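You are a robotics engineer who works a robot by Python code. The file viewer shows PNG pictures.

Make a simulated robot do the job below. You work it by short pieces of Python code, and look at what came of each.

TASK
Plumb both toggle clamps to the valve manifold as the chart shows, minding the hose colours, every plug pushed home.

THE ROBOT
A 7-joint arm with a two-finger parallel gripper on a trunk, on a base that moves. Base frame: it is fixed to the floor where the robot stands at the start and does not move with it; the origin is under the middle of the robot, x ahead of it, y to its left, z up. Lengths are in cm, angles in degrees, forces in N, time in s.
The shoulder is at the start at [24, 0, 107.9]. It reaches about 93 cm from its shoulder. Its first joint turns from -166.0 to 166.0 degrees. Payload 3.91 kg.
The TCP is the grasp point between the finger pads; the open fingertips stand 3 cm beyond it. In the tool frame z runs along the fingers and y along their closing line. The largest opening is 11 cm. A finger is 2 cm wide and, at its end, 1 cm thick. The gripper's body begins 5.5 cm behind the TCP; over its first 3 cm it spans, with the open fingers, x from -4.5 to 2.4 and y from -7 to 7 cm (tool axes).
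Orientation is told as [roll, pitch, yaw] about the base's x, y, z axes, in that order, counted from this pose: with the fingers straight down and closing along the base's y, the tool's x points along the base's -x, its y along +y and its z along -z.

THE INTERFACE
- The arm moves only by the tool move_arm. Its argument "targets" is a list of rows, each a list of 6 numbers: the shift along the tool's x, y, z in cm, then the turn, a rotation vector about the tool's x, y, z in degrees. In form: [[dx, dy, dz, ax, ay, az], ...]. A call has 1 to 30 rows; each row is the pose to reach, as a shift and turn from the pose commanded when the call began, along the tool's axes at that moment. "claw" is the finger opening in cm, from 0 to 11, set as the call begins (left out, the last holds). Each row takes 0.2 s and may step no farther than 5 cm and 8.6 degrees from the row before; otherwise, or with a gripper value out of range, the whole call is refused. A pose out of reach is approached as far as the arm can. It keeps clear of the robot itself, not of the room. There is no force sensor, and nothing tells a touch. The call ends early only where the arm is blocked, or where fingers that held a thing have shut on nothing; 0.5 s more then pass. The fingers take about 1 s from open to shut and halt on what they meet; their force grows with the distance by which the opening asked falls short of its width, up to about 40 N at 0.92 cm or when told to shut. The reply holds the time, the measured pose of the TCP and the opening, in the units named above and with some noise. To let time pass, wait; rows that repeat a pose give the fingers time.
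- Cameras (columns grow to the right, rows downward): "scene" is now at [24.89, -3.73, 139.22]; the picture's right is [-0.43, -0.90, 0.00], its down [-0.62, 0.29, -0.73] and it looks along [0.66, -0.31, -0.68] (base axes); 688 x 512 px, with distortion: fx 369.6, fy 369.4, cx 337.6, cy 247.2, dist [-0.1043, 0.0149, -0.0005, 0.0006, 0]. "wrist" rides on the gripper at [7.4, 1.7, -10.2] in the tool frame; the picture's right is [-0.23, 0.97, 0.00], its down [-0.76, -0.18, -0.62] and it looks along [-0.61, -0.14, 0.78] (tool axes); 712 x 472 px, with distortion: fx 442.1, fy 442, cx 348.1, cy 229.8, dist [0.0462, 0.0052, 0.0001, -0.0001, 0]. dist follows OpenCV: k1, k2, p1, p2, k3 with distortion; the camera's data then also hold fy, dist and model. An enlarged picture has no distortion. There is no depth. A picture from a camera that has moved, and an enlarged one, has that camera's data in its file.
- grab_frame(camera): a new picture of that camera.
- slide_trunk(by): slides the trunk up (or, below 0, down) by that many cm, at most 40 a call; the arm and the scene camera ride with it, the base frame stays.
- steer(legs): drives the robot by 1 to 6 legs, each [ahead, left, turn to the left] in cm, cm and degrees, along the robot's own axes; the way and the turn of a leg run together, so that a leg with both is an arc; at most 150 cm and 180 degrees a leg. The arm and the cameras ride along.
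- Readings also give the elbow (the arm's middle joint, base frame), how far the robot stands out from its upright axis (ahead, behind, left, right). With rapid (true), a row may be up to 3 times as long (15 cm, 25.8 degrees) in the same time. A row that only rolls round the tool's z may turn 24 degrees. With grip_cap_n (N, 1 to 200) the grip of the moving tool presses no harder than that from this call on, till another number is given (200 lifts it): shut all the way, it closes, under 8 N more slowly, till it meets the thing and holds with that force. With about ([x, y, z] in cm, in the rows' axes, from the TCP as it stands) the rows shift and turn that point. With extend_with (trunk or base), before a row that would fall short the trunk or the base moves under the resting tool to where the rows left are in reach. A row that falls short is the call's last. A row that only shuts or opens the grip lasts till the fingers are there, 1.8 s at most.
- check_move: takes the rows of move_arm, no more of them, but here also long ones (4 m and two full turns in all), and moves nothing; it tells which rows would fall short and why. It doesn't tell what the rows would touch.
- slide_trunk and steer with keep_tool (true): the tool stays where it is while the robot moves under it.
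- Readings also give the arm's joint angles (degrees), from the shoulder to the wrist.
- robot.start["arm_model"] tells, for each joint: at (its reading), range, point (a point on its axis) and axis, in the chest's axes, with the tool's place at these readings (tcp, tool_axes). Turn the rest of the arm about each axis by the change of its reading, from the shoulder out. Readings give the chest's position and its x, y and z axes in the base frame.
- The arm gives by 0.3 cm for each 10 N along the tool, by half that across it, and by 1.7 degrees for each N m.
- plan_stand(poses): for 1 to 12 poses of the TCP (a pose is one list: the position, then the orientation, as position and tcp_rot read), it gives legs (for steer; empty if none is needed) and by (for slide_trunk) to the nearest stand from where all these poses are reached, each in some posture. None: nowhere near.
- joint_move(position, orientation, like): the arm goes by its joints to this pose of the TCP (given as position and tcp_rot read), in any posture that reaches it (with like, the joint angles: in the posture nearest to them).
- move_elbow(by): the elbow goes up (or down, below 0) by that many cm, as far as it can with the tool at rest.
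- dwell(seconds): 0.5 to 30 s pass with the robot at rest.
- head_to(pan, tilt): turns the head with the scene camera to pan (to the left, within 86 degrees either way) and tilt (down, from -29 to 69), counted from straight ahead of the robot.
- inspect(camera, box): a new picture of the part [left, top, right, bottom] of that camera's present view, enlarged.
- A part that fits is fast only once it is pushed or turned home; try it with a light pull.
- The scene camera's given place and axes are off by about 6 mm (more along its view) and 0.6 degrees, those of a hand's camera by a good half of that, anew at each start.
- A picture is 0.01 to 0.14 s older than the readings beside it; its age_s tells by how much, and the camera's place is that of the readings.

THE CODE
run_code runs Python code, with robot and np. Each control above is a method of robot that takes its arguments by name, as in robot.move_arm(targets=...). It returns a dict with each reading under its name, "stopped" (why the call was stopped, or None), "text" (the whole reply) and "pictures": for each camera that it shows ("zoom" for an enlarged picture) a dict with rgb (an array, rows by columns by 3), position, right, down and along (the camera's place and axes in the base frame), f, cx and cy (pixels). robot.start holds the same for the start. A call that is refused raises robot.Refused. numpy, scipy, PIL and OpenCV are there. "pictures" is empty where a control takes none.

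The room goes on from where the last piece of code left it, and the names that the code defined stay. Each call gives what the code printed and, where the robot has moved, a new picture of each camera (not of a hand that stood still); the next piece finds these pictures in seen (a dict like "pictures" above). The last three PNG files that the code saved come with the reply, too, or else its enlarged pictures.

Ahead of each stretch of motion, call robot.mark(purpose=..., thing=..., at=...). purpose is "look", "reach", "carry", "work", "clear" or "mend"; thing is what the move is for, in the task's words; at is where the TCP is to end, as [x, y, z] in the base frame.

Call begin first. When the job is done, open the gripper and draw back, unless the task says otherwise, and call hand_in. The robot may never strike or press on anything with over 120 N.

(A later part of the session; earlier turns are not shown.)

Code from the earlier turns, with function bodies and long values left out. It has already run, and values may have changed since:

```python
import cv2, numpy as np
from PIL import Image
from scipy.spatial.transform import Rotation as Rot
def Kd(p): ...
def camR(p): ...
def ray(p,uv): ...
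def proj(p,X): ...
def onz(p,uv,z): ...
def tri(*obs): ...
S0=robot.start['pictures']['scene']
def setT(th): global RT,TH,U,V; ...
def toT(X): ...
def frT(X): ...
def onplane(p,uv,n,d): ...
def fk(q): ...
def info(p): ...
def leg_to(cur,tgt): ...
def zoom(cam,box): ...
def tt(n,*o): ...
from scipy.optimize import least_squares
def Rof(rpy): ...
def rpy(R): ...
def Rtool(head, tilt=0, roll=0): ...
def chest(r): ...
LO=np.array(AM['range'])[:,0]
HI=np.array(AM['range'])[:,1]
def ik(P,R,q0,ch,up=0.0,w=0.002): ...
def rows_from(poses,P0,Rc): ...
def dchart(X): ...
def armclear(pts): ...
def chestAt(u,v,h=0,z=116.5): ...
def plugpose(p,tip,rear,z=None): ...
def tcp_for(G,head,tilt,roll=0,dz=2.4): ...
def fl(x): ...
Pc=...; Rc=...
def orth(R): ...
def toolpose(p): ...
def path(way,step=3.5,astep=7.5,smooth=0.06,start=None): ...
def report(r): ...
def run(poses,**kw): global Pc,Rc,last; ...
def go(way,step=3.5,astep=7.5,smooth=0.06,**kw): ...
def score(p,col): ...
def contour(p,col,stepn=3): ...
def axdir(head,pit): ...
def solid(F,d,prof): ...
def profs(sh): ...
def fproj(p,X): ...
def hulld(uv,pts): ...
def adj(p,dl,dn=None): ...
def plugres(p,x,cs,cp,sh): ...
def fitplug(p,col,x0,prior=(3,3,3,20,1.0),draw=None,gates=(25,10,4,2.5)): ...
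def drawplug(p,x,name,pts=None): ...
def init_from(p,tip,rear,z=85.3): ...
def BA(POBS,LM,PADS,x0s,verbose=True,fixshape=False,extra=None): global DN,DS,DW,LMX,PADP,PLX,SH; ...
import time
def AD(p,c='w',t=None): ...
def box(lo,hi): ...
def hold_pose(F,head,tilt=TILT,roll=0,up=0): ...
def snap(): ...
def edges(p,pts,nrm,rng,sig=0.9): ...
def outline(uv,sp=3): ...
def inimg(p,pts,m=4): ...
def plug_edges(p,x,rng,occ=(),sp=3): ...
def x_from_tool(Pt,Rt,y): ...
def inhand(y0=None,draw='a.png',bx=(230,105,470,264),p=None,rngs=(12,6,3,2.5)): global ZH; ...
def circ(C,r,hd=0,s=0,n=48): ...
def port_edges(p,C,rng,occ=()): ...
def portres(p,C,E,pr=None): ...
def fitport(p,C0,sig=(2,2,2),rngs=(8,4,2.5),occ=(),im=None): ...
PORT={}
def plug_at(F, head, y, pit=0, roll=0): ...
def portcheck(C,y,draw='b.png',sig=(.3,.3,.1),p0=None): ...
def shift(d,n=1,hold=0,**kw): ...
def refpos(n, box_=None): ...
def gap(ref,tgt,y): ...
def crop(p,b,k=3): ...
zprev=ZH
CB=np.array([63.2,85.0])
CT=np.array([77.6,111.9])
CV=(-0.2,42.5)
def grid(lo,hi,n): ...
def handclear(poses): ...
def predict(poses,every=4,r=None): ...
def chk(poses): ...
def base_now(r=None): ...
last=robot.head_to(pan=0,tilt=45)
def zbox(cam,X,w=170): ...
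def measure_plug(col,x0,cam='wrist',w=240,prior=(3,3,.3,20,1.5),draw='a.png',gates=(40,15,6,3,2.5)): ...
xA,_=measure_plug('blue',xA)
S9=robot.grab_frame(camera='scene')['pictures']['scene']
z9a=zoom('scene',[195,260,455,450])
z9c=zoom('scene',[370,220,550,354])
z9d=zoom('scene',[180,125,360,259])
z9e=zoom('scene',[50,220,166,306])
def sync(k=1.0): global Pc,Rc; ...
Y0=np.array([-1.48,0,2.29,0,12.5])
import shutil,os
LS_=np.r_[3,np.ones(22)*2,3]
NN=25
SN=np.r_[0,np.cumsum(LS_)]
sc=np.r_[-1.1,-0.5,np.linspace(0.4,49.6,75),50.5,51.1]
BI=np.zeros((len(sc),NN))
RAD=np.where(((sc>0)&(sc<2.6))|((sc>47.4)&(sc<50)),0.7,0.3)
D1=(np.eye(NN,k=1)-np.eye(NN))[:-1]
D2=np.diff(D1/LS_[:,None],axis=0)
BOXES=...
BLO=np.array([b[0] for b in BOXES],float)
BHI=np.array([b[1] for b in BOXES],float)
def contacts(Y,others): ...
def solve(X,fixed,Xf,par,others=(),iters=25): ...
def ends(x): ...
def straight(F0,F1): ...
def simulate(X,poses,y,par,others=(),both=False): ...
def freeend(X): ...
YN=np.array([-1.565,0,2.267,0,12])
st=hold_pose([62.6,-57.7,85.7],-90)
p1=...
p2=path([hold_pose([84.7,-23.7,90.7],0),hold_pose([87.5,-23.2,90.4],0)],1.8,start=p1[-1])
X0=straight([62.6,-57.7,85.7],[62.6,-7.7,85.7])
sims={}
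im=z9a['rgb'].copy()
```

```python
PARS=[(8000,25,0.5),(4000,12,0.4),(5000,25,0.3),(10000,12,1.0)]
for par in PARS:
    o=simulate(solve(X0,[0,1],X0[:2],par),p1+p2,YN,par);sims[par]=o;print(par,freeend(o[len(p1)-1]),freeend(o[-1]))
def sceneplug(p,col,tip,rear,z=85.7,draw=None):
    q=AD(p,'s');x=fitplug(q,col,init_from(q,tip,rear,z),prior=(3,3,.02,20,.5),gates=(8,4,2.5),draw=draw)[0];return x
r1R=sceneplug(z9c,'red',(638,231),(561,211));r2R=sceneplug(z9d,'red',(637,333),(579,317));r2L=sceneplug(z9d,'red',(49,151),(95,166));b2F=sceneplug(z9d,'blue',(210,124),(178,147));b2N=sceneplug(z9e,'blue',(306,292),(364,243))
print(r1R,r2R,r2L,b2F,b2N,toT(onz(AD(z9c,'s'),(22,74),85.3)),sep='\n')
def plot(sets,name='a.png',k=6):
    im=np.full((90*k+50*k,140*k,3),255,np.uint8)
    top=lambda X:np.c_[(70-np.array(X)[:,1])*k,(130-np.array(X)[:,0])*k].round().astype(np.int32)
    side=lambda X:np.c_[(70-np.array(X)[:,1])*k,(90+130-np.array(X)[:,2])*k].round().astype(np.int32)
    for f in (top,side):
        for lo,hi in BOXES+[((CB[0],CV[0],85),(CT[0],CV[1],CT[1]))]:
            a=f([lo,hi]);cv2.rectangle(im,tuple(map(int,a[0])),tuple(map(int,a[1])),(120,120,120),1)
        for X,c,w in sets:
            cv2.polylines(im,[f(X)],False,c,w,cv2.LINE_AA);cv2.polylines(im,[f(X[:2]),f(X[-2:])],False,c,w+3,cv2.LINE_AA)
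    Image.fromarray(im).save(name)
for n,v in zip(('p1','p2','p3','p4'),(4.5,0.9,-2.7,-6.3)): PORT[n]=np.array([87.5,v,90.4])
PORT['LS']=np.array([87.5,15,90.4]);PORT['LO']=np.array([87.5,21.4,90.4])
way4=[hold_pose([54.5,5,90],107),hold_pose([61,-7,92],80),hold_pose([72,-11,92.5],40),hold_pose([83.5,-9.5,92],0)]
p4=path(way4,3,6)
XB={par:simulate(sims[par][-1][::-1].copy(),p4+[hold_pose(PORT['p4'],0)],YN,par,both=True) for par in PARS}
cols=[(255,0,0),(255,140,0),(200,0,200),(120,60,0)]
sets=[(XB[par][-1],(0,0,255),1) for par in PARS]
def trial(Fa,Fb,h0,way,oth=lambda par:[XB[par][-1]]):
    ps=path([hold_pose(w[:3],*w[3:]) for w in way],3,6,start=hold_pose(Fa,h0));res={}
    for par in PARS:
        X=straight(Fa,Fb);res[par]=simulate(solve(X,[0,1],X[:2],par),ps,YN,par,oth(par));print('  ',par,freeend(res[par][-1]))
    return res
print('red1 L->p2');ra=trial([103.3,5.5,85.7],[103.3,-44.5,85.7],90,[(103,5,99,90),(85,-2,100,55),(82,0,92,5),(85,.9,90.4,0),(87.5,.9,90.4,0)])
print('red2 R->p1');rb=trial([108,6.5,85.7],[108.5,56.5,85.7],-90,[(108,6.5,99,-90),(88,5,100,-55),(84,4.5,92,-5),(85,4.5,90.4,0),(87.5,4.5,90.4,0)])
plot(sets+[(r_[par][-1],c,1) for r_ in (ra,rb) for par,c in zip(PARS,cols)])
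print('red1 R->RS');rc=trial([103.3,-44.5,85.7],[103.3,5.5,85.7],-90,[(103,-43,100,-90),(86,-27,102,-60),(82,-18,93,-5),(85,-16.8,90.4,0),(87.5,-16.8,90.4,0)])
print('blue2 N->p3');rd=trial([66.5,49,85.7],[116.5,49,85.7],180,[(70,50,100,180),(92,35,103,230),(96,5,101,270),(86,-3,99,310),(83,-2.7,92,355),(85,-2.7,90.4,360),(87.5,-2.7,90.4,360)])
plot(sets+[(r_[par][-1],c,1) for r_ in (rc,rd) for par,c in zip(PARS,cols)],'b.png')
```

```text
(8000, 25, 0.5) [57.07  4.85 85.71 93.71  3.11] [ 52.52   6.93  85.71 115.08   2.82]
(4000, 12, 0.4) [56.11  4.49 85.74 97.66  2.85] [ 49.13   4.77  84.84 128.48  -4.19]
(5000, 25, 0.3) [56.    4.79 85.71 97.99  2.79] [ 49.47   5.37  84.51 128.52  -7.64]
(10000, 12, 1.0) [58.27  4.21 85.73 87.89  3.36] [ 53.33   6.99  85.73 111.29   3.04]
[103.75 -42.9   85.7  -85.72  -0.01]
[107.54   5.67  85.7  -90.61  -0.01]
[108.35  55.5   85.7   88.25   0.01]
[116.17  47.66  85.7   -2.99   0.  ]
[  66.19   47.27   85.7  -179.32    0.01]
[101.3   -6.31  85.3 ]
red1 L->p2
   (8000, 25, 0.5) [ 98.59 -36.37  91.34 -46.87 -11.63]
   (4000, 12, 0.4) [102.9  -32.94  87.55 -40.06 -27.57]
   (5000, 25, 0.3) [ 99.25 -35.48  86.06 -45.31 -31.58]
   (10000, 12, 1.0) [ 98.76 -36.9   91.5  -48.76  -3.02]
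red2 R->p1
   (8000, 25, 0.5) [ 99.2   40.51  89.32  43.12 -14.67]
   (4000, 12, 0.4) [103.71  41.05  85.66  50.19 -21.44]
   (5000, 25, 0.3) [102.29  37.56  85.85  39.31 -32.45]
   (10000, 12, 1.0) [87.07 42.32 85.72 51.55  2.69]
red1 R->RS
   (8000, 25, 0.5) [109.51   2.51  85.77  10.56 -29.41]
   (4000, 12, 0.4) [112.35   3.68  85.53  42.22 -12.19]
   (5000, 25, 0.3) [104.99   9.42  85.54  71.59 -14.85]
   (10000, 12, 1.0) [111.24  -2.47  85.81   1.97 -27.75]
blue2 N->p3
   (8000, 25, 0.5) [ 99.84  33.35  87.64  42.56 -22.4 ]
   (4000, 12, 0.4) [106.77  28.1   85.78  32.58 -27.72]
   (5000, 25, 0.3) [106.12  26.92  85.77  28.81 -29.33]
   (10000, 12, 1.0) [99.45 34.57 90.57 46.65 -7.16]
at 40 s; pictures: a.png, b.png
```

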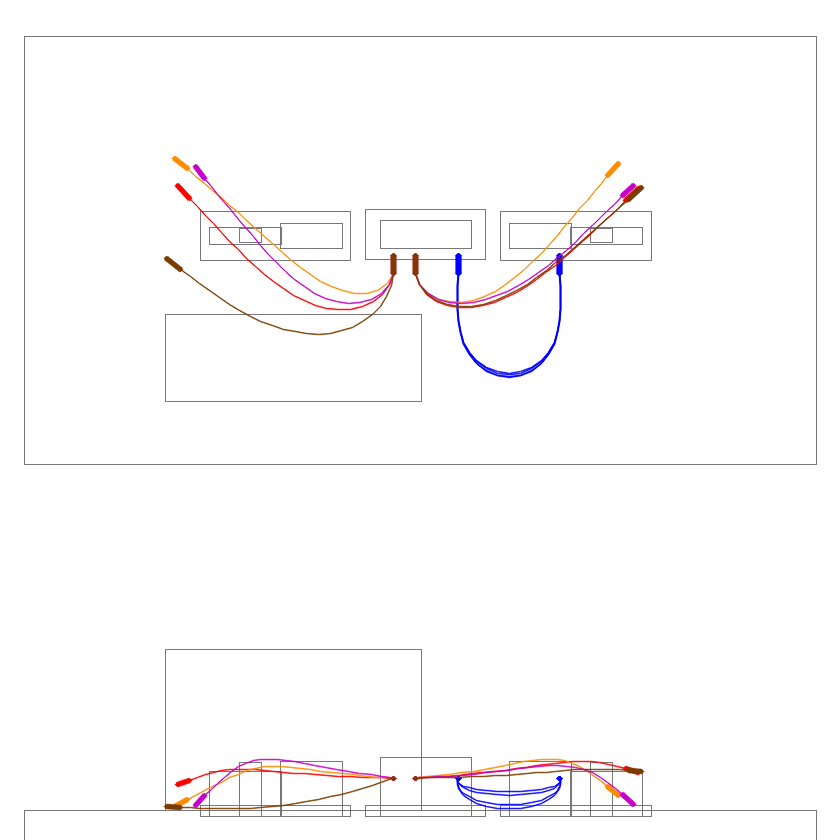

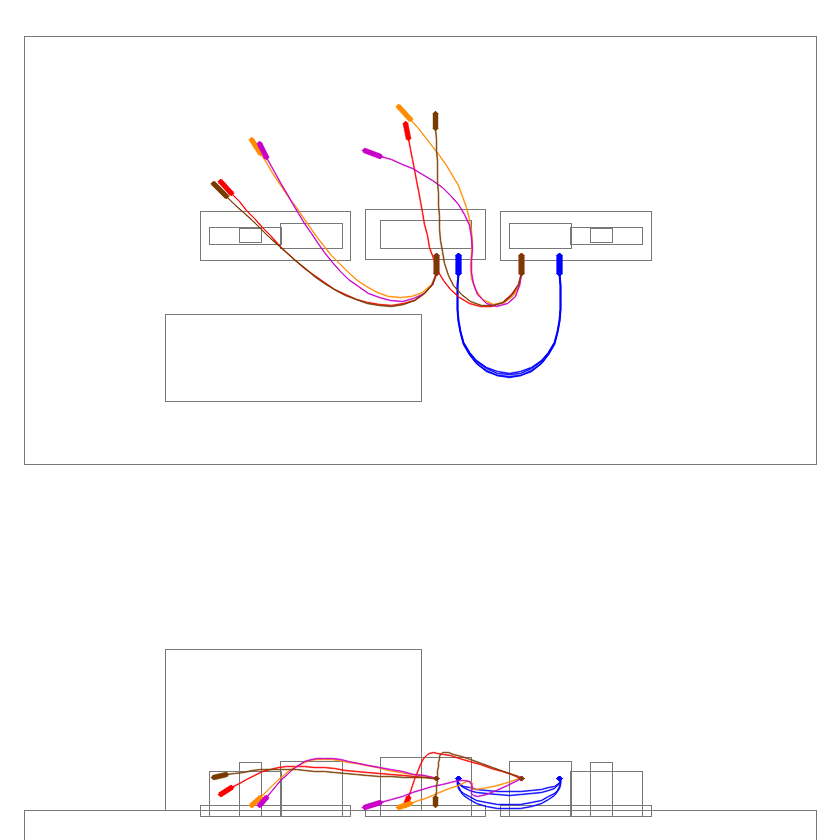

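```python
def ikp(P,R,q0,ch,q2=103):
    c,C=ch
    def f(q):
        t,Rr,pts,_=fk(q)
        return np.r_[C@t+c-P,30*Rot.from_matrix(C@Rr@R.T).as_rotvec(),0.0005*(q-q0),0.01*(q[1]-q2),0.01*max(0,q[2]-122)]
    s=least_squares(f,np.clip(q0,LO+.01,HI-.01),bounds=(LO,HI),max_nfev=40)
    t,Rr,pts,_=fk(s.x);return s.x,np.linalg.norm(s.fun[:6]),toT(pts@C.T+c)
def seedq(P,R,ch):
    c,C=ch;w=C.T@(P-20.5*R[:,2]-c)-[10,0,0];az=np.degrees(np.arctan2(w[1],w[0]));d=min(np.linalg.norm(w),71);b=np.degrees(np.arccos(d/72.3))
    hd=C.T@-R[:,0];hd=np.degrees(np.arctan2(hd[1],hd[0]))
    return np.array([-az-b,103,108,2*b+11,-105,-70,np.clip(-hd+az-50,-170,170)])
T2={'p4':((85.5,-6.3,90.4),0),'r1L':((101.5,7,85.7),90),'r1mid':((87,-1,100),50),'p2':((85.5,.9,90.4),0),'r1R':((99,-36,88),-45),'RS':((85.5,-16.8,90.4),0),'p3':((85.5,-2.7,90.4),0),'F':((116.2,47.7,85.7),0),'N':((100,35,88),45),'LO':((85.5,21.4,90.4),0),'r2R':((107.5,5.7,85.7),-90),'p1':((85.5,4.5,90.4),0),'LS':((85.5,15,90.4),0)}
for st,ns in [((16,-35,25),'p4'),((28,-35,25),'p4 r1L r1mid p2 r1R RS'),((30,-35,0),'p4 r1L r1mid p2 r1R RS'),((31,-20,10),'p4 r1L r1mid p2 r1R RS'),((31,-5,0),'p4 r1L r1mid p2 r1R RS r2R p1 LS N'),((31,10,0),'p4 r1L r1mid p2 r1R RS p3 N LO r2R p1 LS'),((32,30,0),'F p3 N LO r2R p1 LS')]:
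    print(st);ch=chestAt(*st)
    for n in ns.split():
        P,R=hold_pose(*T2[n]);q,e,pts=ikp(P,R,seedq(P,R,ch),ch);print('   %6s'%n,q.round(0),'%.2f'%e,pts[3].round(0),armclear(pts).round(1))
```

```text
(16, -35, 25)
       p4 [ -39.  103.  108.   94. -108.  -83.  -24.] 0.00 [ 56.   5. 124.] [24.4 13.2  5.1 12.3]
(28, -35, 25)
       p4 [ -57.  103.  104.  118. -102.  -82.  -32.] 0.00 [ 58.  10. 124.] [22.9 12.1  5.1 12.3]
      r1L [ -38.  102.  122.   70. -128.  -66.  -82.] 0.00 [ 68.   6. 122.] [13.8  6.9  6.8 24.2]
    r1mid [ -64.  103.   90.  109. -114.  -90.  -69.] 0.00 [ 54.  10. 125.] [26.8 17.1 11.6 11.2]
       p2 [ -61.  103.  105.  111. -102.  -83.  -20.] 0.00 [ 55.  10. 124.] [25.2 13.7  4.7 10.6]
      r1R [  -4.  103.  111.   96. -105.  -80.  -16.] 0.00 [ 82. -10. 123.] [15.8 16.  23.5 44.2]
       RS [ -47.  103.  103.  124. -103.  -80.  -48.] 0.00 [ 64.   7. 124.] [18.   9.4  7.5 19.7]
(30, -35, 0)
       p4 [ -94.  103.  104.  114. -100.  -83.  -16.] 0.00 [ 55.   0. 124.] [25.6 14.1  5.6 12.3]
      r1L [ -68.  100.  123.   59. -129.  -72.  -69.] 0.00 [ 70.  -3. 121.] [11.8  6.2  6.2 24.2]
    r1mid [ -97.  103.   92.  102. -112.  -93.  -53.] 0.00 [ 53.   0. 125.] [27.4 18.  11.5 11.2]
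       p2 [ -95.  103.  106.  104. -101.  -84.   -5.] 0.00 [ 54.   0. 124.] [26.1 14.9  4.5 10.6]
      r1R [ -47.  103.  109.  109. -100.  -80.  -13.] 0.00 [ 81. -12. 124.] [16.5 16.5 23.4 44.2]
       RS [ -88.  103.  103.  125. -100.  -82.  -34.] 0.00 [ 59.   0. 124.] [22.4 12.1  9.9 19.7]
(31, -20, 10)
       p4 [ -70.  103.  102.  132. -101.  -80.  -49.] 0.00 [ 64.  18. 124.] [17.8  9.3  6.  12.3]
      r1L [ -61.  103.  115.   94. -115.  -62. -101.] 0.00 [ 69.  17. 123.] [14.   7.5  7.5 24.2]
    r1mid [ -81.  103.   86.  126. -115.  -86.  -84.] 0.00 [ 58.  19. 125.] [23.  15.3 11.8 11.2]
       p2 [ -78.  103.  103.  128. -100.  -82.  -36.] 0.00 [ 59.  19. 124.] [21.7 11.3  5.2 10.6]
      r1R [ -10.  103.  110.   99. -106.  -79.  -28.] 0.00 [ 89.  -7. 123.] [13.3 17.4 25.2 44.2]
       RS [ -53.  103.  102.  135. -103.  -77.  -67.] 0.00 [ 73.  14. 124.] [12.7  9.1  8.4 19.7]
(31, -5, 0)
       p4 [ -63.  103.  102.  135. -102.  -77.  -67.] 0.00 [ 74.  25. 124.] [12.5  9.2  8.5 12.3]
      r1L [ -66.  103.  113.  105. -109.  -58. -119.] 0.00 [ 73.  26. 123.] [12.4  8.5  8.9 24.2]
    r1mid [ -79.  103.   85.  133. -115.  -82. -103.] 0.00 [ 65.  29. 125.] [17.9 13.1 12.3 11.2]
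       p2 [ -75.  103.  102.  134. -101.  -79.  -55.] 0.00 [ 68.  28. 124.] [15.7  8.6  6.7 10.6]
      r1R [  -3.  103.  114.   86. -112.  -78.  -30.] 0.00 [ 91.  -6. 123.] [10.3 18.2 25.8 44.2]
       RS [ -44.  103.  102.  132. -104.  -74.  -82.] 0.00 [ 83.  17. 124.] [10.3 12.5 11.7 19.7]
      r2R [-51. 103. 115.  95. -92. -72.  47.] 0.00 [ 80.  20. 123.] [10.3 11.3 14.5 30.1]
       p1 [ -80.  103.  102.  133. -101.  -80.  -49.] 0.00 [ 65.  29. 124.] [17.7  9.2  6.  10.6]
       LS [ -91.  103.  103.  125. -100.  -82.  -31.] 0.00 [ 58.  30. 124.] [22.2 12.2  5.  10.6]
        N [ -71.  103.  121.   68. -122.  -78.  -32.] 0.00 [ 70.  27. 123.] [13.5  8.3  8.3 24.6]
(31, 10, 0)
       p4 [ -36.  103.  103.  129. -105.  -72.  -87.] 0.00 [ 85.  28. 124.] [ 9.8 14.  11.5 12.3]
      r1L [ -50.  103.  112.  110. -104.  -55. -141.] 0.00 [ 80.  35. 123.] [10.3 11.2 13.2 24.2]
    r1mid [ -53.  103.   85.  132. -113.  -78. -127.] 0.00 [ 79.  36. 125.] [11.9 13.1 14.5 11.2]
       p2 [ -49.  103.  102.  133. -104.  -74.  -79.] 0.00 [ 81.  34. 124.] [10.7 11.6 10.7 10.6]
      r1R [  23.  100.  123.   55. -124.  -81.  -24.] 0.00 [ 87.  -7. 121.] [ 7.9 14.5 23.8 44.2]
       RS [ -18.  103.  104.  118. -108.  -71.  -93.] 0.00 [ 90.  18. 124.] [ 9.2 16.5 14.3 19.7]
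       p3 [ -43.  103.  102.  131. -104.  -73.  -83.] 0.00 [ 83.  31. 124.] [10.2 12.8 11.1 10.9]
        N [ -72.  103.  112.   93. -114.  -74.  -57.] 0.00 [ 69.  43. 123.] [14.4  8.3  8.3 24.6]
       LO [ -82.  103.  102.  132. -101.  -80.  -46.] 0.00 [ 63.  44. 124.] [19.   9.7  5.8 10.6]
      r2R [-35. 103. 115.  95. -95. -74.  32.] 0.00 [ 86.  27. 123.] [ 9.3 14.  18.6 30.1]
       p1 [ -56.  103.  102.  135. -103.  -75.  -74.] 0.00 [ 78.  37. 124.] [11.4 10.4  9.8 10.6]
       LS [ -74.  103.  102.  135. -102.  -79.  -57.] 0.00 [ 68.  43. 124.] [15.2  8.6  6.9 10.6]
(32, 30, 0)
        F [ -40.   99.  124.   58. -119.  -80.  -10.] 0.00 [ 85.  51. 120.] [ 7.6 14.2 22.3 42. ]
       p3 [  -8.  103.  105.  111. -110.  -70.  -96.] 0.00 [ 91.  32. 124.] [ 8.8 17.6 11.4 10.9]
        N [ -60.  103.  109.  110. -109.  -69.  -86.] 0.00 [ 76.  59. 123.] [13.8 16.2 15.6 24.6]
       LO [ -51.  103.  102.  135. -103.  -74.  -79.] 0.00 [ 81.  55. 124.] [11.4 12.1 10.8 10.6]
      r2R [  -7.  103.  119.   82. -104.  -75.   21.] 0.00 [ 92.  31. 123.] [ 8.4 17.8 22.4 30.1]
       p1 [ -20.  103.  103.  121. -107.  -71.  -94.] 0.00 [ 90.  39. 124.] [ 9.  16.9 11.2 10.6]
       LS [ -39.  103.  102.  131. -105.  -72.  -87.] 0.00 [ 86.  49. 124.] [ 9.7 14.1 11.2 10.6]
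at 40 s; pictures: none, as the robot has not moved
```

```python
way4=[hold_pose([54.3,5.5,90],107),hold_pose([60,-8,92],80),hold_pose([72,-13,93],40),hold_pose([84,-11,92.5],0)]
pp4=path(way4,3,6);predict(pp4,5);chk(pp4)
robot.mark(purpose='carry',thing='blue hose plug to valve port 4',at=fl(hold_pose([85.6,-6.3,90.4],0)[0]))
run(pp4)
y=inhand(bx=(210,110,490,296))
def seeports(names,w=150,draw='b.png',sig=(2,2,2)):
    out={};ims=[]
    for n in names:
        z=zbox('wrist',PORT[n],w);im=z['rgb'].copy();C,E,e=fitport(AD(z),PORT[n],sig=sig,rngs=(25,10,4,2.5),im=im);ims.append(im[::2,::2])
        o=toT(AD(z)['position']);C2=o+(C-o)*(90.45-o[2])/(C[2]-o[2]);print(n,C,'at z90.45',C2,'mad %.2f'%e,[len(q) for q in E]);out[n]=C2
    if draw: Image.fromarray(np.hstack(ims)).save(draw)
    print('camTCP-cmd',toT(toolpose(z)[0]-Pc));return out
o=seeports(['p4','p3'])
```

```text
4 [58.  -4.3 93.8] [ -92.  108.  102.  138. -106.  -65. -103.] e 0.00 elbow [ 25.   7. 127.] [44.5 41.4 18.1 15. ]
9 [ 65.3 -11.3  95. ] [ -71.  106.  100.  134. -108.  -71.  -93.] e 0.00 elbow [ 38.  10. 126.] [40.2 30.5 12.8 11.7]
14 [ 73.6 -13.   95.4] [ -53.  103.   99.  120. -109.  -79.  -69.] e 0.00 elbow [ 48.   9. 124.] [31.8 21.   9.8 11. ]
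19 [ 82.1 -11.2  95.1] [ -41.  100.  101.  102. -105.  -87.  -36.] e 0.00 elbow [ 55.   6. 122.] [24.6 13.9  7.2 13.4]
20 [ 82.9 -11.   95. ] [ -40.  100.  101.  100. -105.  -88.  -33.] e 0.00 elbow [ 56.   6. 122.] [24.  13.2  7.1 13.9]
rows 21 min arm [23.97 13.25  7.12 10.96] {'fing': 5.3, 'body': 3.1, 'cam': 7.2, 'wrist': 6.1}
every row is in reach
t 44.6 stopped None tcpT [ 83.28 -10.6   95.05] err [0.34 0.4  0.01] [ 0.  -0.2  0.5] w 1.22
   q [-40.2, 99.5, 100.2, 100.1, -104.3, -88.3, -33.1] elbowT [ 56.02   6.25 121.72] chest [ 28.56 -29.   116.59] clear [23.97 13.22  6.81 13.52]
plug [ 84.02 -10.54  92.47   1.1    3.44] in tool [-1.54  0.    2.25  0.72 15.24] mad 0.42 107 23 sd [0.03 0.01 0.07 0.71 4.22]
p4 [87.38 -6.36 90.49] at z90.45 [87.41 -6.36 90.45] mad 0.24 [85, 243]
p3 [87.41 -2.76 90.48] at z90.45 [87.42 -2.75 90.45] mad 0.25 [89, 259]
camTCP-cmd [ 0.04  0.45 -0.06]
at 45 s; pictures: scene, wrist, a.png, b.png
```

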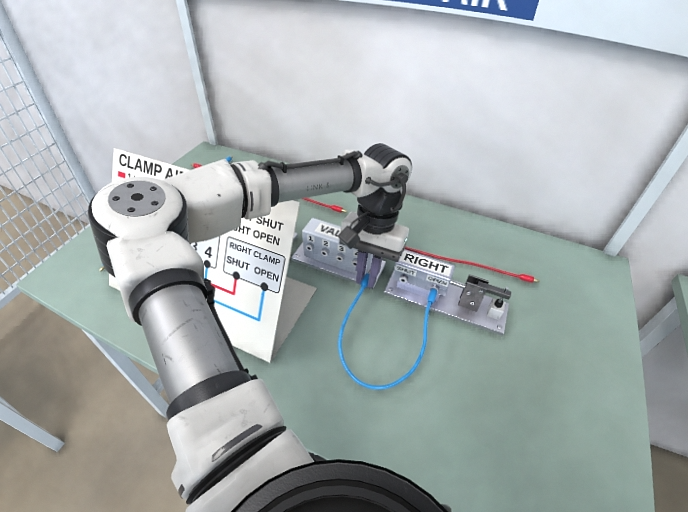

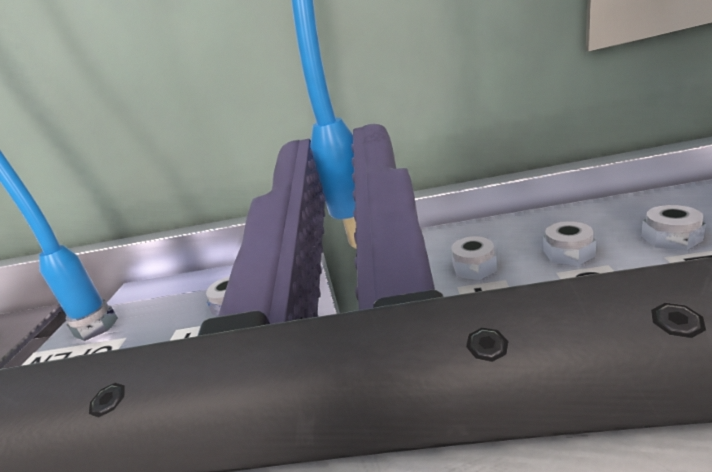

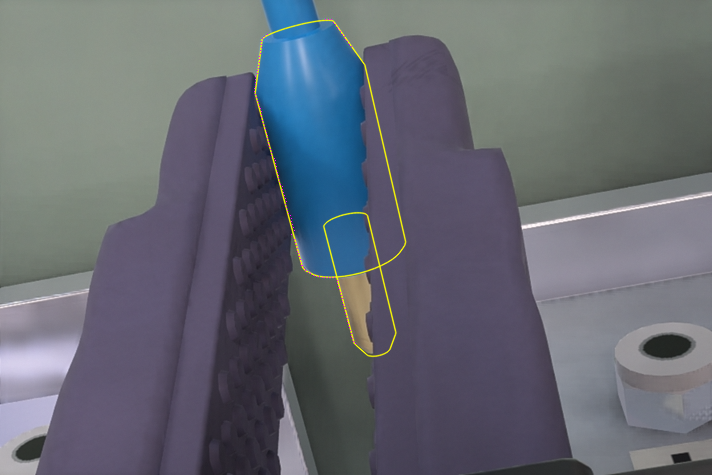

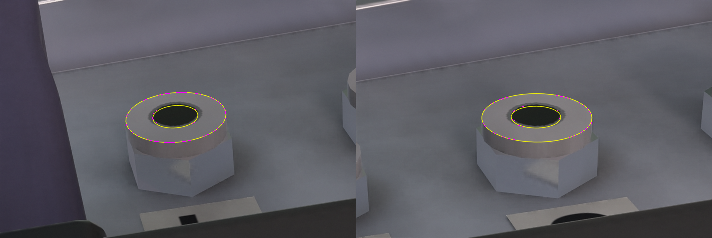

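```python
for n,v in zip(('p1','p2','p3','p4'),(4.45,0.85,-2.75,-6.35)): PORT[n]=np.array([87.45,v,90.46])
PORT['RS']=np.array([87.45,-16.8,90.46]);PORT['RO']=np.array([87.45,-23.2,90.46]);PORT['LS']=np.array([87.45,14.9,90.46]);PORT['LO']=np.array([87.45,21.3,90.46])
print('chart foot',toT(onz(AD(seen['wrist']),(588,50),85.1)))
last=robot.move_elbow(by=10);report(last);sync()
H=np.array([-1.51,0,2.29,0.3,12.6]);C=PORT['p4']
go([plug_at(C+[-2.6,-0.6,0.3],0,H),plug_at(C+[-1.85,0,0],0,H)],step=1.8)
def align(tgt,refs,y):
    Cs=[];ims=[]
    for n in refs:
        z=zbox('wrist',PORT[n],130);im=z['rgb'].copy();C,E,e=fitport(AD(z),PORT[n],rngs=(25,10,4,2.5),im=im);ims.append(im[::2,::2]);Cs.append(C+PORT[tgt]-PORT[n]);print(n,C,'mad %.2f'%e,[len(q) for q in E])
    yy=inhand(bx=(210,110,490,296),draw=None)
    Cm=np.mean(Cs,0) if Cs else PORT[tgt]
    Cn,tip=portcheck(Cm,y,draw='a.png',sig=(.3,.3,.03));print('refs: port-tip',Cm-tip)
    if ims: Image.fromarray(np.hstack(ims)).save('b.png')
    return Cm-tip,Cn-tip
d1,d2=align('p4',['p3','p2'],H)
zs=zbox('scene',PORT['p4']-[2,0,0],115);Image.fromarray(zs['rgb']).save('c.png')
```

```text
chart foot [81.97 -0.01 85.1 ]
t 46.0 stopped None tcpT [ 83.27 -10.62  95.02] err [ 0.33  0.38 -0.02] [ 0.2  -0.1   0.46] w 1.22
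   q [-33.4, 117.5, 118.6, 100.0, -121.8, -70.8, -25.5] elbowT [ 57.72   1.26 131.88] chest [ 28.55 -29.02 116.61] clear [28.29 17.97 10.62 13.61]
t 47.4 stopped None tcpT [84.68 -6.52 93.07] err [ 0.05 -0.18  0.05] [-0.1  -0.2   0.12] w 1.22
   q [-36.0, 109.0, 114.8, 93.1, -114.6, -77.0, -21.8] elbowT [ 57.4    3.85 126.93] chest [ 28.58 -29.   116.6 ] clear [25.3  14.44  6.65 12.63]
p3 [87.53 -2.66 90.42] mad 0.26 [77, 262]
p2 [87.53  0.94 90.44] mad 0.31 [84, 347]
plug [85.68 -6.45 90.38  0.64  1.86] in tool [-1.54  0.01  2.26  0.85 14.3 ] mad 0.31 108 23 sd [0.03 0.01 0.07 0.66 3.77]
port [87.51 -6.27 90.43] mad 0.22 [0, 25] tip [87.05 -6.46 90.36] port-tip [0.46 0.19 0.07] port-front [1.86 0.2  0.08] camTCP-cmd [ 0.04 -0.12 -0.11]
refs: port-tip [0.48 0.2  0.07]
at 47 s; pictures: scene, wrist, a.png, b.png, c.png
```

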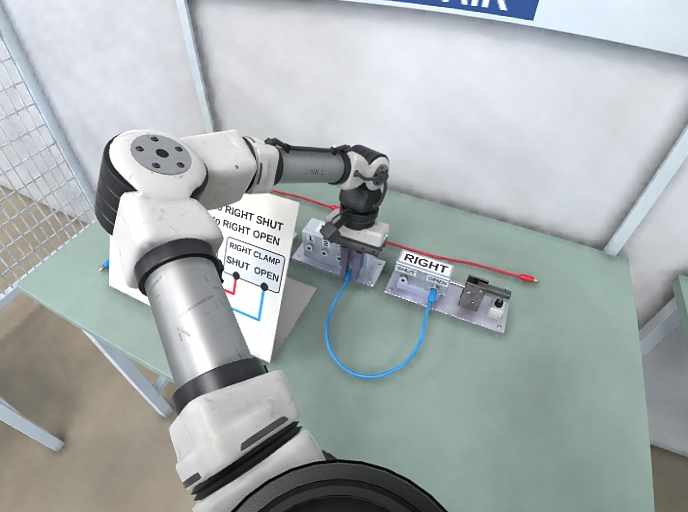

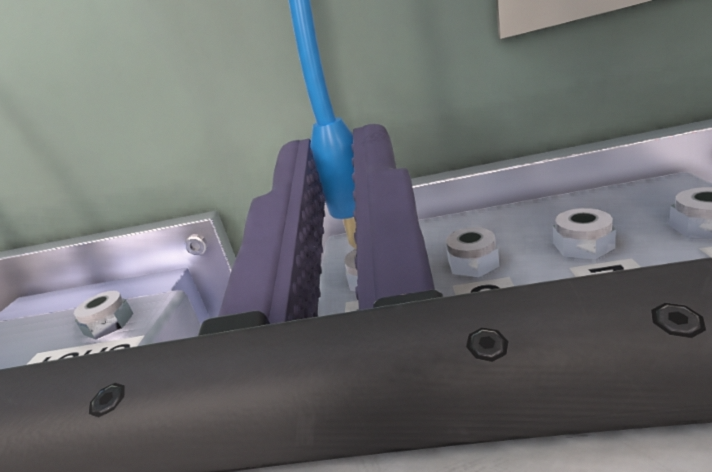

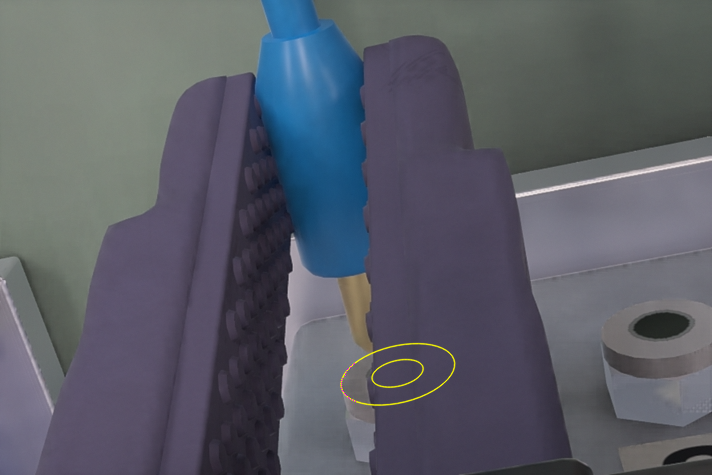

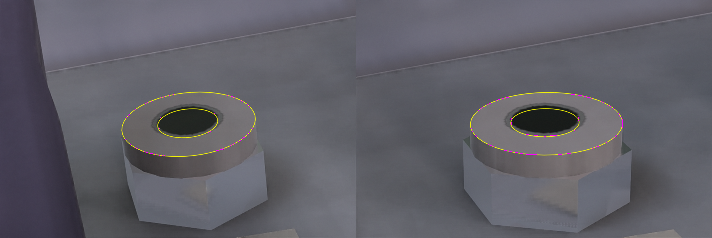

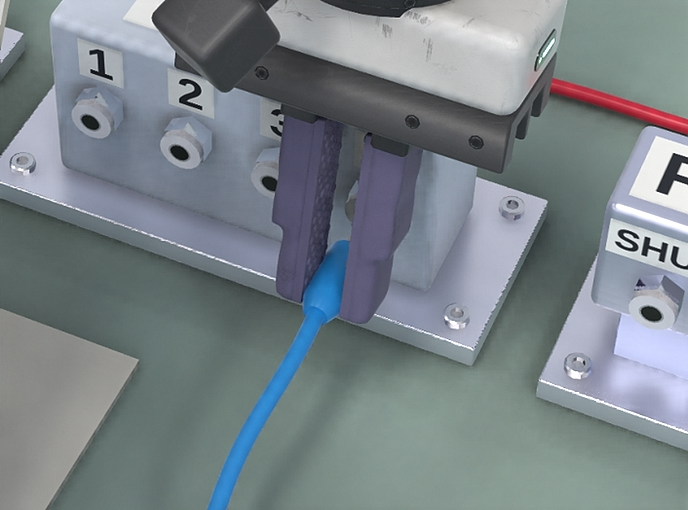

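```python
def lag(): return toT((np.array(last['position'])+toolpose(snap())[0])/2-Pc)
BX=(210,110,490,296)
def insert(d,thing,press=0.68):
    global ZIN
    robot.mark(purpose='work',thing=thing,at=fl(Pc+frT([d[0]+1.4,d[1],d[2]])))
    l0=lag();ZIN=[zoom('wrist',BX)];a=d[0]
    run([(Pc+frT([s,d[1],d[2]]),Rc) for s in (max(a-0.25,0.05),a,a+0.3,a+0.65)])
    l1=lag()-l0;ZIN.append(zoom('wrist',BX));print('lag half',l1)
    if l1[0]<-0.45:
        showin();raise RuntimeError('does not enter')
    shift([0.75+press,0,0],4,hold=1);print('lag home',lag()-l0);ZIN.append(zoom('wrist',BX));showin()
def showin(): Image.fromarray(np.hstack([crop(z,(275,220,385,380),3) for z in ZIN[-4:]])).save('a.png')
zhome=zprev
insert([0.47,0.2,0.04],'blue hose plug into valve port 4')
ZIN.append(zhome);showin();ZIN.pop()
```

```text
t 48.7 stopped None tcpT [85.62 -6.35 93.05] err [-0.12 -0.2  -0.01] [-0.29  0.1  -0.03] w 1.22
   q [-34.8, 108.1, 114.8, 90.4, -114.8, -78.1, -20.6] elbowT [ 57.75   3.59 126.37] chest [ 28.52 -29.03 116.61] clear [24.51 13.75  6.67 13.34]
lag half [-0.19  0.01 -0.02]
t 49.7 stopped None tcpT [86.56 -6.34 92.96] err [-0.62 -0.2  -0.1 ] [-0.48  1.   -0.19] w 1.22
   q [-32.9, 107.0, 114.8, 87.0, -115.1, -80.0, -19.4] elbowT [ 58.83   3.01 125.54] chest [ 28.61 -29.2  116.47] clear [23.16 12.61  6.83 14.71]
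lag home [-0.69 -0.04 -0.05]
at 50 s; pictures: scene, wrist, a.png
```

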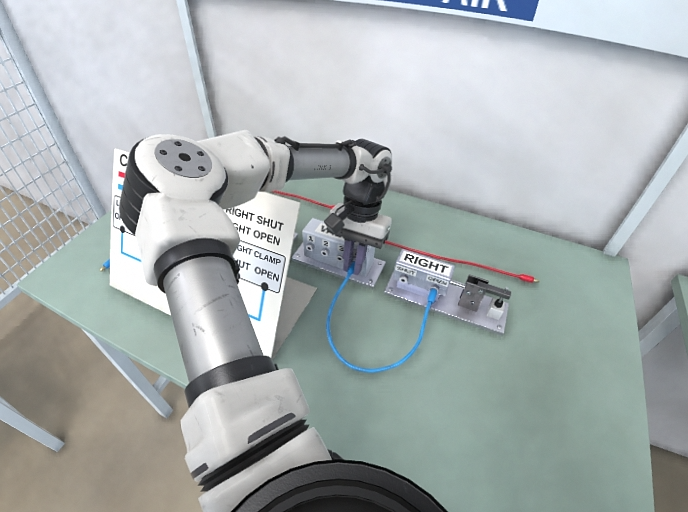

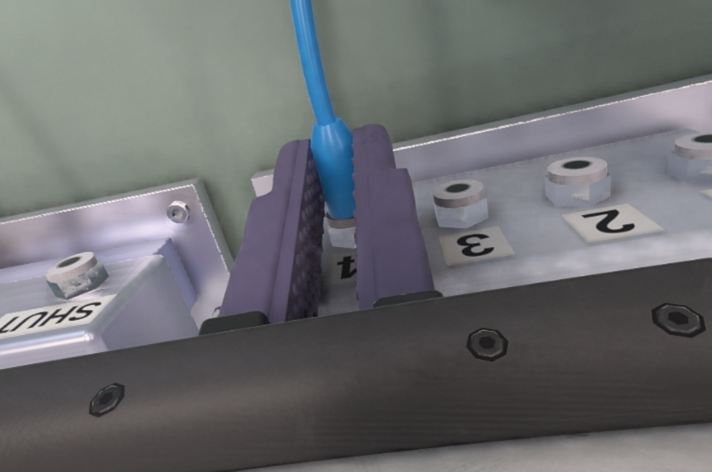

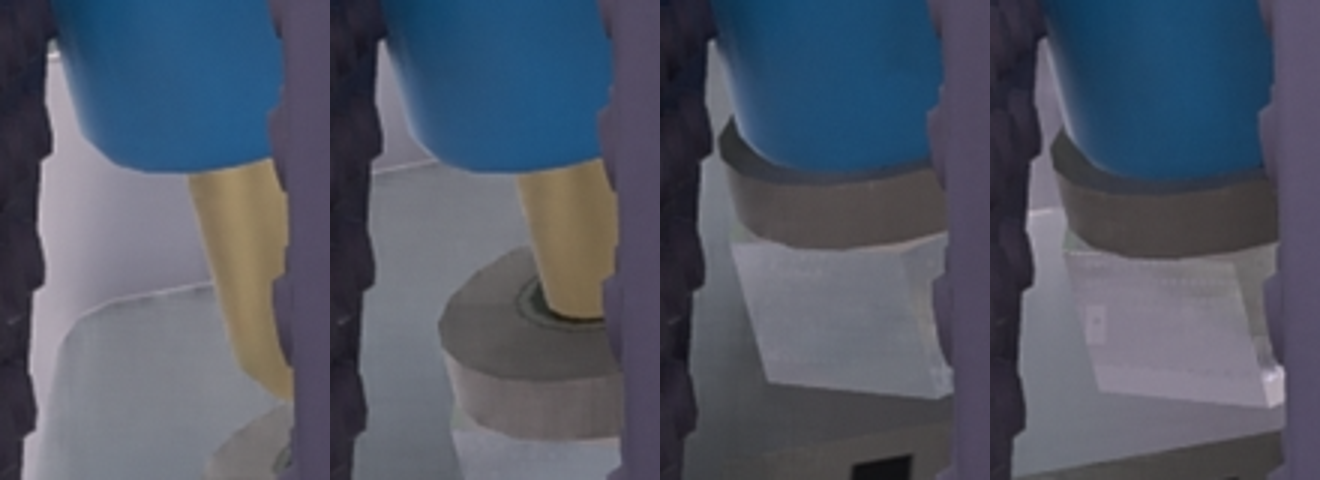

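```python
def tug(press=0.68,pull=0.32):
    shift([-press-pull,0,0],3,hold=1);print('lag pull',lag());ZIN.append(zoom('wrist',BX));showin()
tug()
```

```text
t 50.6 stopped None tcpT [86.55 -6.39 92.94] err [ 0.38 -0.24 -0.12] [-0.2  -0.5  -0.16] w 1.22
   q [-34.2, 107.4, 114.3, 89.0, -114.1, -78.5, -20.4] elbowT [ 58.28   3.39 125.73] chest [ 28.61 -29.14 116.61] clear [23.87 13.21  6.79 14.02]
lag pull [ 0.4  -0.19 -0.09]
at 51 s; pictures: scene, wrist, a.png
```

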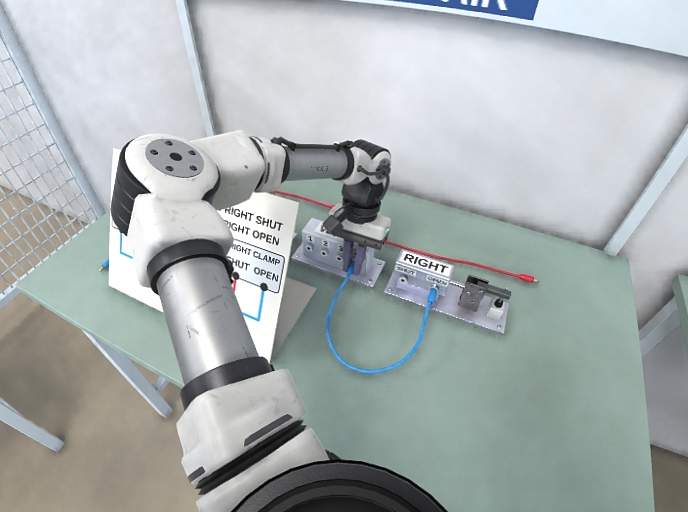

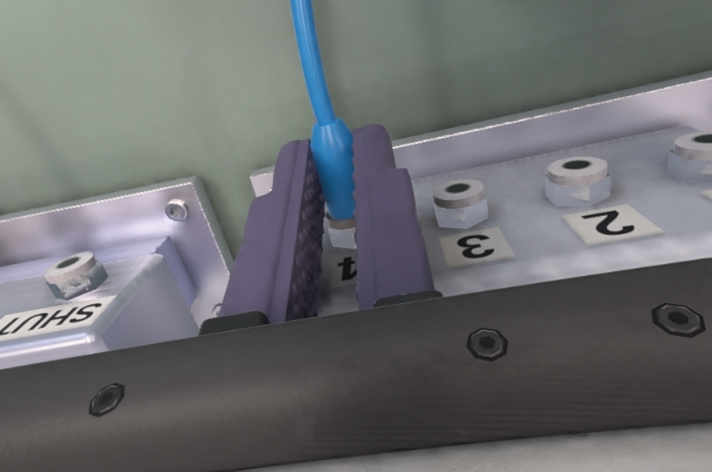

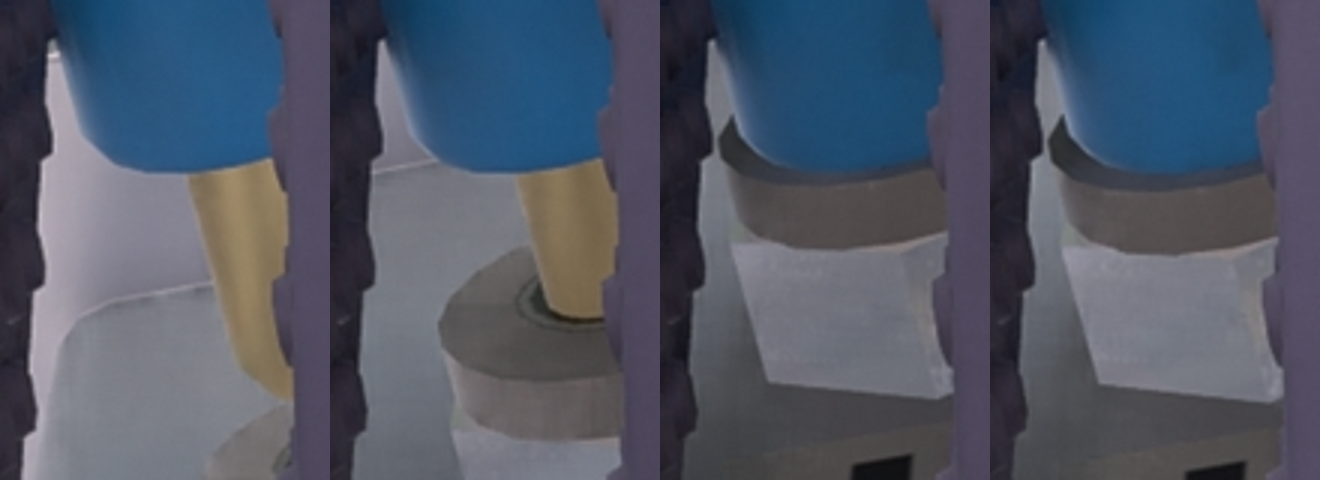

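```python
Pn,Rn=hold_pose([94,-3,104],25)
robot.mark(purpose='clear',thing='blue hose plug in valve port 4',at=fl(Pn))
run([(Pc+U*0.35,Rc)],claw=3.2)
zq=zoom('wrist',BX);Image.fromarray(zq['rgb']).save('a.png')
pl=path([hold_pose([87.5,-6.2,96],0),(Pn,Rn)],3,6);predict(pl,2)
run(pl)
def predict_drive(a,b,n=10):
    q=np.array(last['joint angles'])
    for s in np.linspace(0,1,n+1)[1:]:
        st=np.array(a)*(1-s)+np.array(b)*s;q,e,pts=ik(Pc,Rc,q,chestAt(*st));print(st,q.round(0),'%.2f'%e,pts[3].round(0),armclear(pts).round(1))
predict_drive((16,-35,25),(31,5,0))
```

```text
t 51.4 stopped None tcpT [86.54 -6.25 93.01] err [ 0.01 -0.11 -0.05] [ 0.   0.2 -0.1] w 3.25
   q [-33.6, 107.2, 114.5, 88.1, -114.2, -79.3, -20.1] elbowT [ 58.47   3.03 126.06] chest [ 28.71 -28.98 116.39] clear [23.36 12.73  6.65 14.37]
1 [86.5 -6.2 97.5] [ -35.  111.  111.   89. -117.  -82.  -20.] e 0.00 elbow [ 58.   3. 128.] [25.8 16.1 10.1 13.2]
3 [ 89.2  -5.1 101.9] [ -33.  113.  110.   81. -122.  -87.  -25.] e 0.00 elbow [ 58.   2. 129.] [25.8 17.6 13.7 15.3]
5 [ 92.3  -3.8 105.6] [ -29.  113.  110.   69. -125.  -91.  -31.] e 0.00 elbow [ 60.   0. 130.] [24.7 18.3 16.5 18.8]
6 [ 93.   -3.4 106.5] [ -28.  113.  110.   66. -126.  -93.  -32.] e 0.00 elbow [ 61.  -0. 130.] [24.3 18.5 17.1 19.7]
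rows 7 min arm [24.29 14.04  7.86 13.23] {'fing': 12.0, 'body': 9.1, 'cam': 3.3, 'wrist': 8.2}
t 53.3 stopped None tcpT [ 93.09  -3.64 106.53] err [ 0.05 -0.2  -0.01] [-0.04  0.31 -0.32] w 3.25
   q [-28.3, 109.0, 103.4, 65.2, -119.6, -96.7, -34.0] elbowT [ 61.23   0.65 127.46] chest [ 28.72 -28.99 116.4 ] clear [22.61 16.73 15.79 19.93]
[ 17.5 -31.   22.5] [ -34.  111.  102.   75. -121.  -94.  -40.] 0.00 [ 61.   5. 129.] [23.3 17.5 16.5 19.7]
[ 19. -27.  20.] [ -38.  112.  101.   82. -122.  -91.  -45.] 0.00 [ 62.   8. 130.] [23.5 18.  17.1 19.7]
[ 20.5 -23.   17.5] [ -42.  114.  100.   89. -124.  -89.  -50.] 0.00 [ 63.  11. 131.] [23.5 18.5 17.7 19.7]
[ 22. -19.  15.] [ -45.  115.   99.   95. -125.  -87.  -55.] 0.00 [ 65.  14. 131.] [23.4 19.  18.3 19.7]
[ 23.5 -15.   12.5] [ -48.  117.   98.  100. -126.  -85.  -59.] 0.00 [ 66.  17. 132.] [23.  19.5 18.9 19.7]
[ 25. -11.  10.] [ -50.  118.   97.  105. -127.  -83.  -64.] 0.00 [ 68.  19. 133.] [22.3 20.  19.5 19.7]
[26.5 -7.   7.5] [ -51.  119.   96.  109. -128.  -81.  -68.] 0.00 [ 70.  21. 134.] [21.5 20.7 20.2 19.7]
[28. -3.  5.] [ -52.  120.   95.  112. -129.  -78.  -72.] 0.00 [ 72.  23. 134.] [20.5 21.4 21.  19.7]
[29.5  1.   2.5] [ -52.  121.   94.  115. -130.  -76.  -77.] 0.00 [ 74.  25. 135.] [19.5 22.1 21.8 19.7]
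[31.  5.  0.] [ -52.  122.   94.  117. -130.  -74.  -81.] 0.00 [ 77.  27. 136.] [18.4 22.9 22.6 19.7]
at 53 s; pictures: scene, wrist, a.png
```

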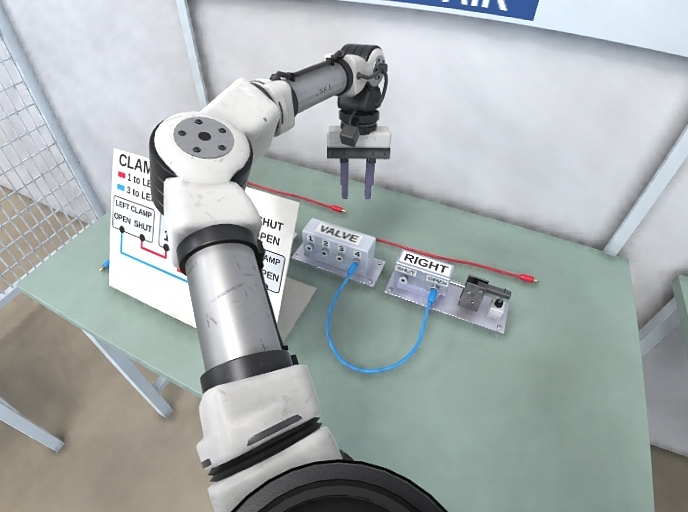

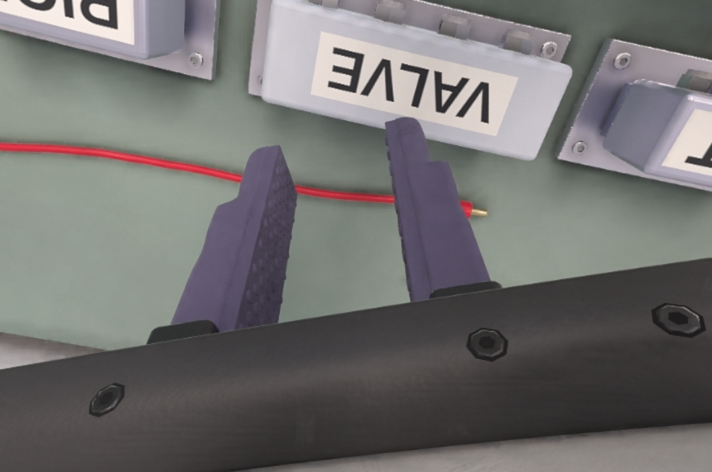

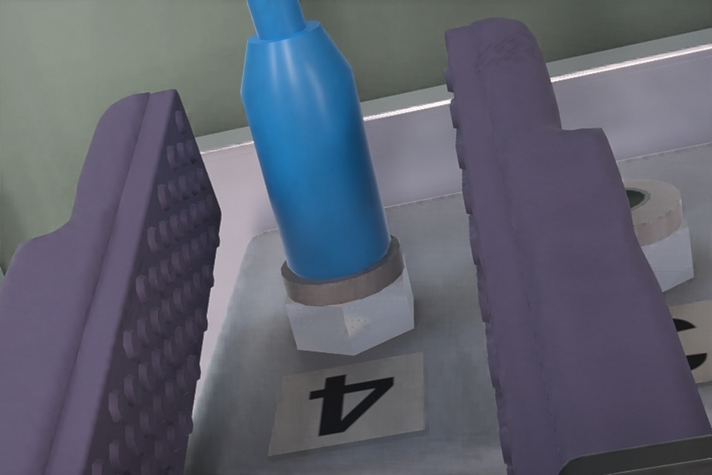

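```python
S10=seen['scene'];W10=seen['wrist'];z10=zoom('scene',[280,230,490,386])
print('r1L tip',toT(onz(AD(W10),(488,213),85.7)))
for n,uv,z in [('valve rear L',(535,160),93.8),('valve rear R',(262,100),93.8),('valve front L',(573,67),93.8),('Lplate FR',(607,39),85.8),('Lplate BR',(556,159),85.8),('Vplate FL',(571,35),85.8)]: print(n,toT(onz(AD(W10),uv,z)))
robot.mark(purpose='reach',thing='red hose plug for valve port 2',at=fl(hold_pose([101,7,85.7],90)[0]))
b=frT((30,5,0))
last=robot.steer(legs=[leg_to(base_now(),(b[0],b[1],-18.3))],keep_tool=True);report(last);print(last['text'])
im=z10['rgb'].copy()
for par,c in zip(PARS,cols): cv2.polylines(im,[fproj(AD(z10,'s'),XB[par][-1]@RT.T).round().astype(np.int32)],False,c,1);print(par,XB[par][-1][12])
Image.fromarray(im).save('a.png')
```

```text
r1L tip [99.94  8.39 85.7 ]
valve rear L [93.34  6.6  93.8 ]
valve rear R [93.34 -8.44 93.8 ]
valve front L [88.53  6.49 93.8 ]
Lplate FR [86.79 11.31 85.8 ]
Lplate BR [94.77 11.55 85.8 ]
Vplate FL [87.    9.04 85.8 ]
t 62.4 stopped None tcpT [ 92.9   -3.86 106.35] err [-0.14 -0.41 -0.19] [ 0.09  0.26 -0.64] w 3.25
   q [-50.3, 122.5, 95.3, 114.7, -131.0, -74.9, -79.8] elbowT [ 76.27  25.94 135.15] chest [ 43.73   5.18 116.44] clear [18.94 22.81 22.38 19.59]
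clock: 62.4
position: [86.99, -32.83, 106.35]
tcp_rot: [0.2, 12.2, 6.1]
gripper_width: 3.25
joint angles: [-50.3, 122.5, 95.3, 114.7, -131.0, -74.9, -79.8]
elbow: [80.56, 0.68, 135.15]
trunk travel left (down, up): [-68.0, 0.3]
robot x, y, heading: [29.74, -4.45, -18.7]
stands out: [72.8, 34.0, 34.0, 34.0]
chest position: [43.15, -8.81, 116.44]
chest axes: [[0.9468, -0.3218, 0.0001], [0.3218, 0.9468, 0.0002], [-0.0001, -0.0002, 1.0]]
head pan, tilt: [-0.1, 44.9]
(8000, 25, 0.5) [ 67.29 -14.75  87.54]
(4000, 12, 0.4) [ 67.86 -14.77  85.29]
(5000, 25, 0.3) [ 67.65 -14.76  85.96]
(10000, 12, 1.0) [ 67.2  -14.75  88.1 ]
at 62 s; pictures: scene, wrist, a.png
```

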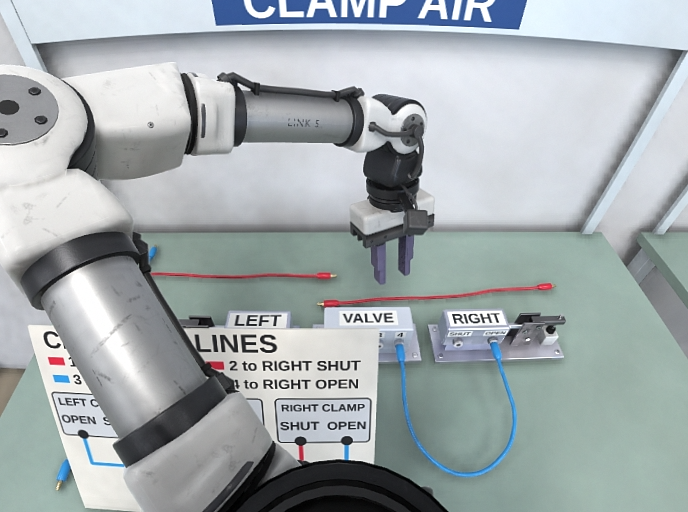

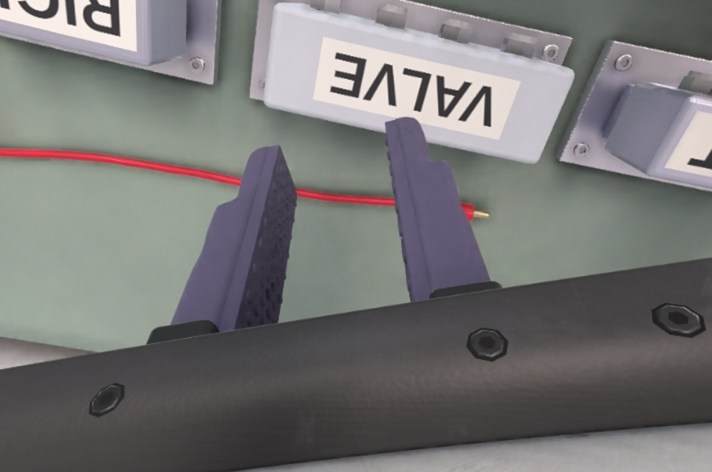

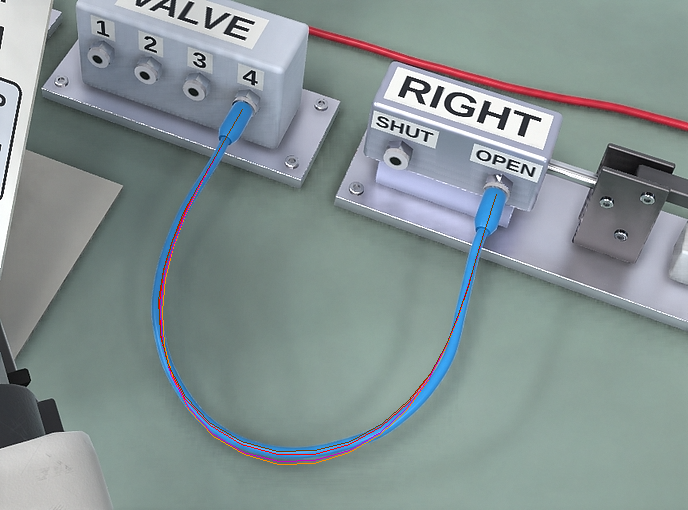

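```python
S11=seen['scene'];sync()
x1L,_=measure_plug('red',[99.9,7,85.7,94,0],cam='scene',w=115,prior=(3,3,.02,20,.5),gates=(15,8,4,2.5))
zz=zoom('scene',[320,170,480,289]);Pt,Rt=toolpose(snap());im=zz['rgb'].copy();p=AD(zz,'s')
def wire(im,p,B,c):
    uv=fproj(p,B)
    for i in range(8):
        for j in (1,2,4):
            if i^j>i: cv2.line(im,tuple(map(int,uv[i].round())),tuple(map(int,uv[i^j].round())),c,1)
wire(im,p,box((-2.4,-5.7,-11),(2.4,5.7,-5.5))@Rt.T+Pt,(255,255,0));wire(im,p,box((-1,-2.65,-5.5),(1,2.65,3))@Rt.T+Pt,(255,0,0))
Image.fromarray(im).save('b.png')
tt('chartTL',(AD(S11,'s'),(29,325)),(AD(S9,'s'),(114,148)),(AD(S0,'s'),(55,163)))
tt('chartTR',(AD(S11,'s'),(378,329)),(AD(S9,'s'),(298,198)),(AD(S0,'s'),(323,143)))
Image.fromarray(zoom('scene',[130,230,330,379])['rgb']).save('c.png')
```

```text
plug [100.11   6.92  85.7   94.25   0.02] rms 0.59 73 28
chartTL [ 77.89  41.73 111.57] [0.08 0.14 0.1 ]
chartTR [ 77.66   0.03 111.92] [0.11 0.37 0.37]
at 62 s; pictures: a.png, b.png, c.png
```

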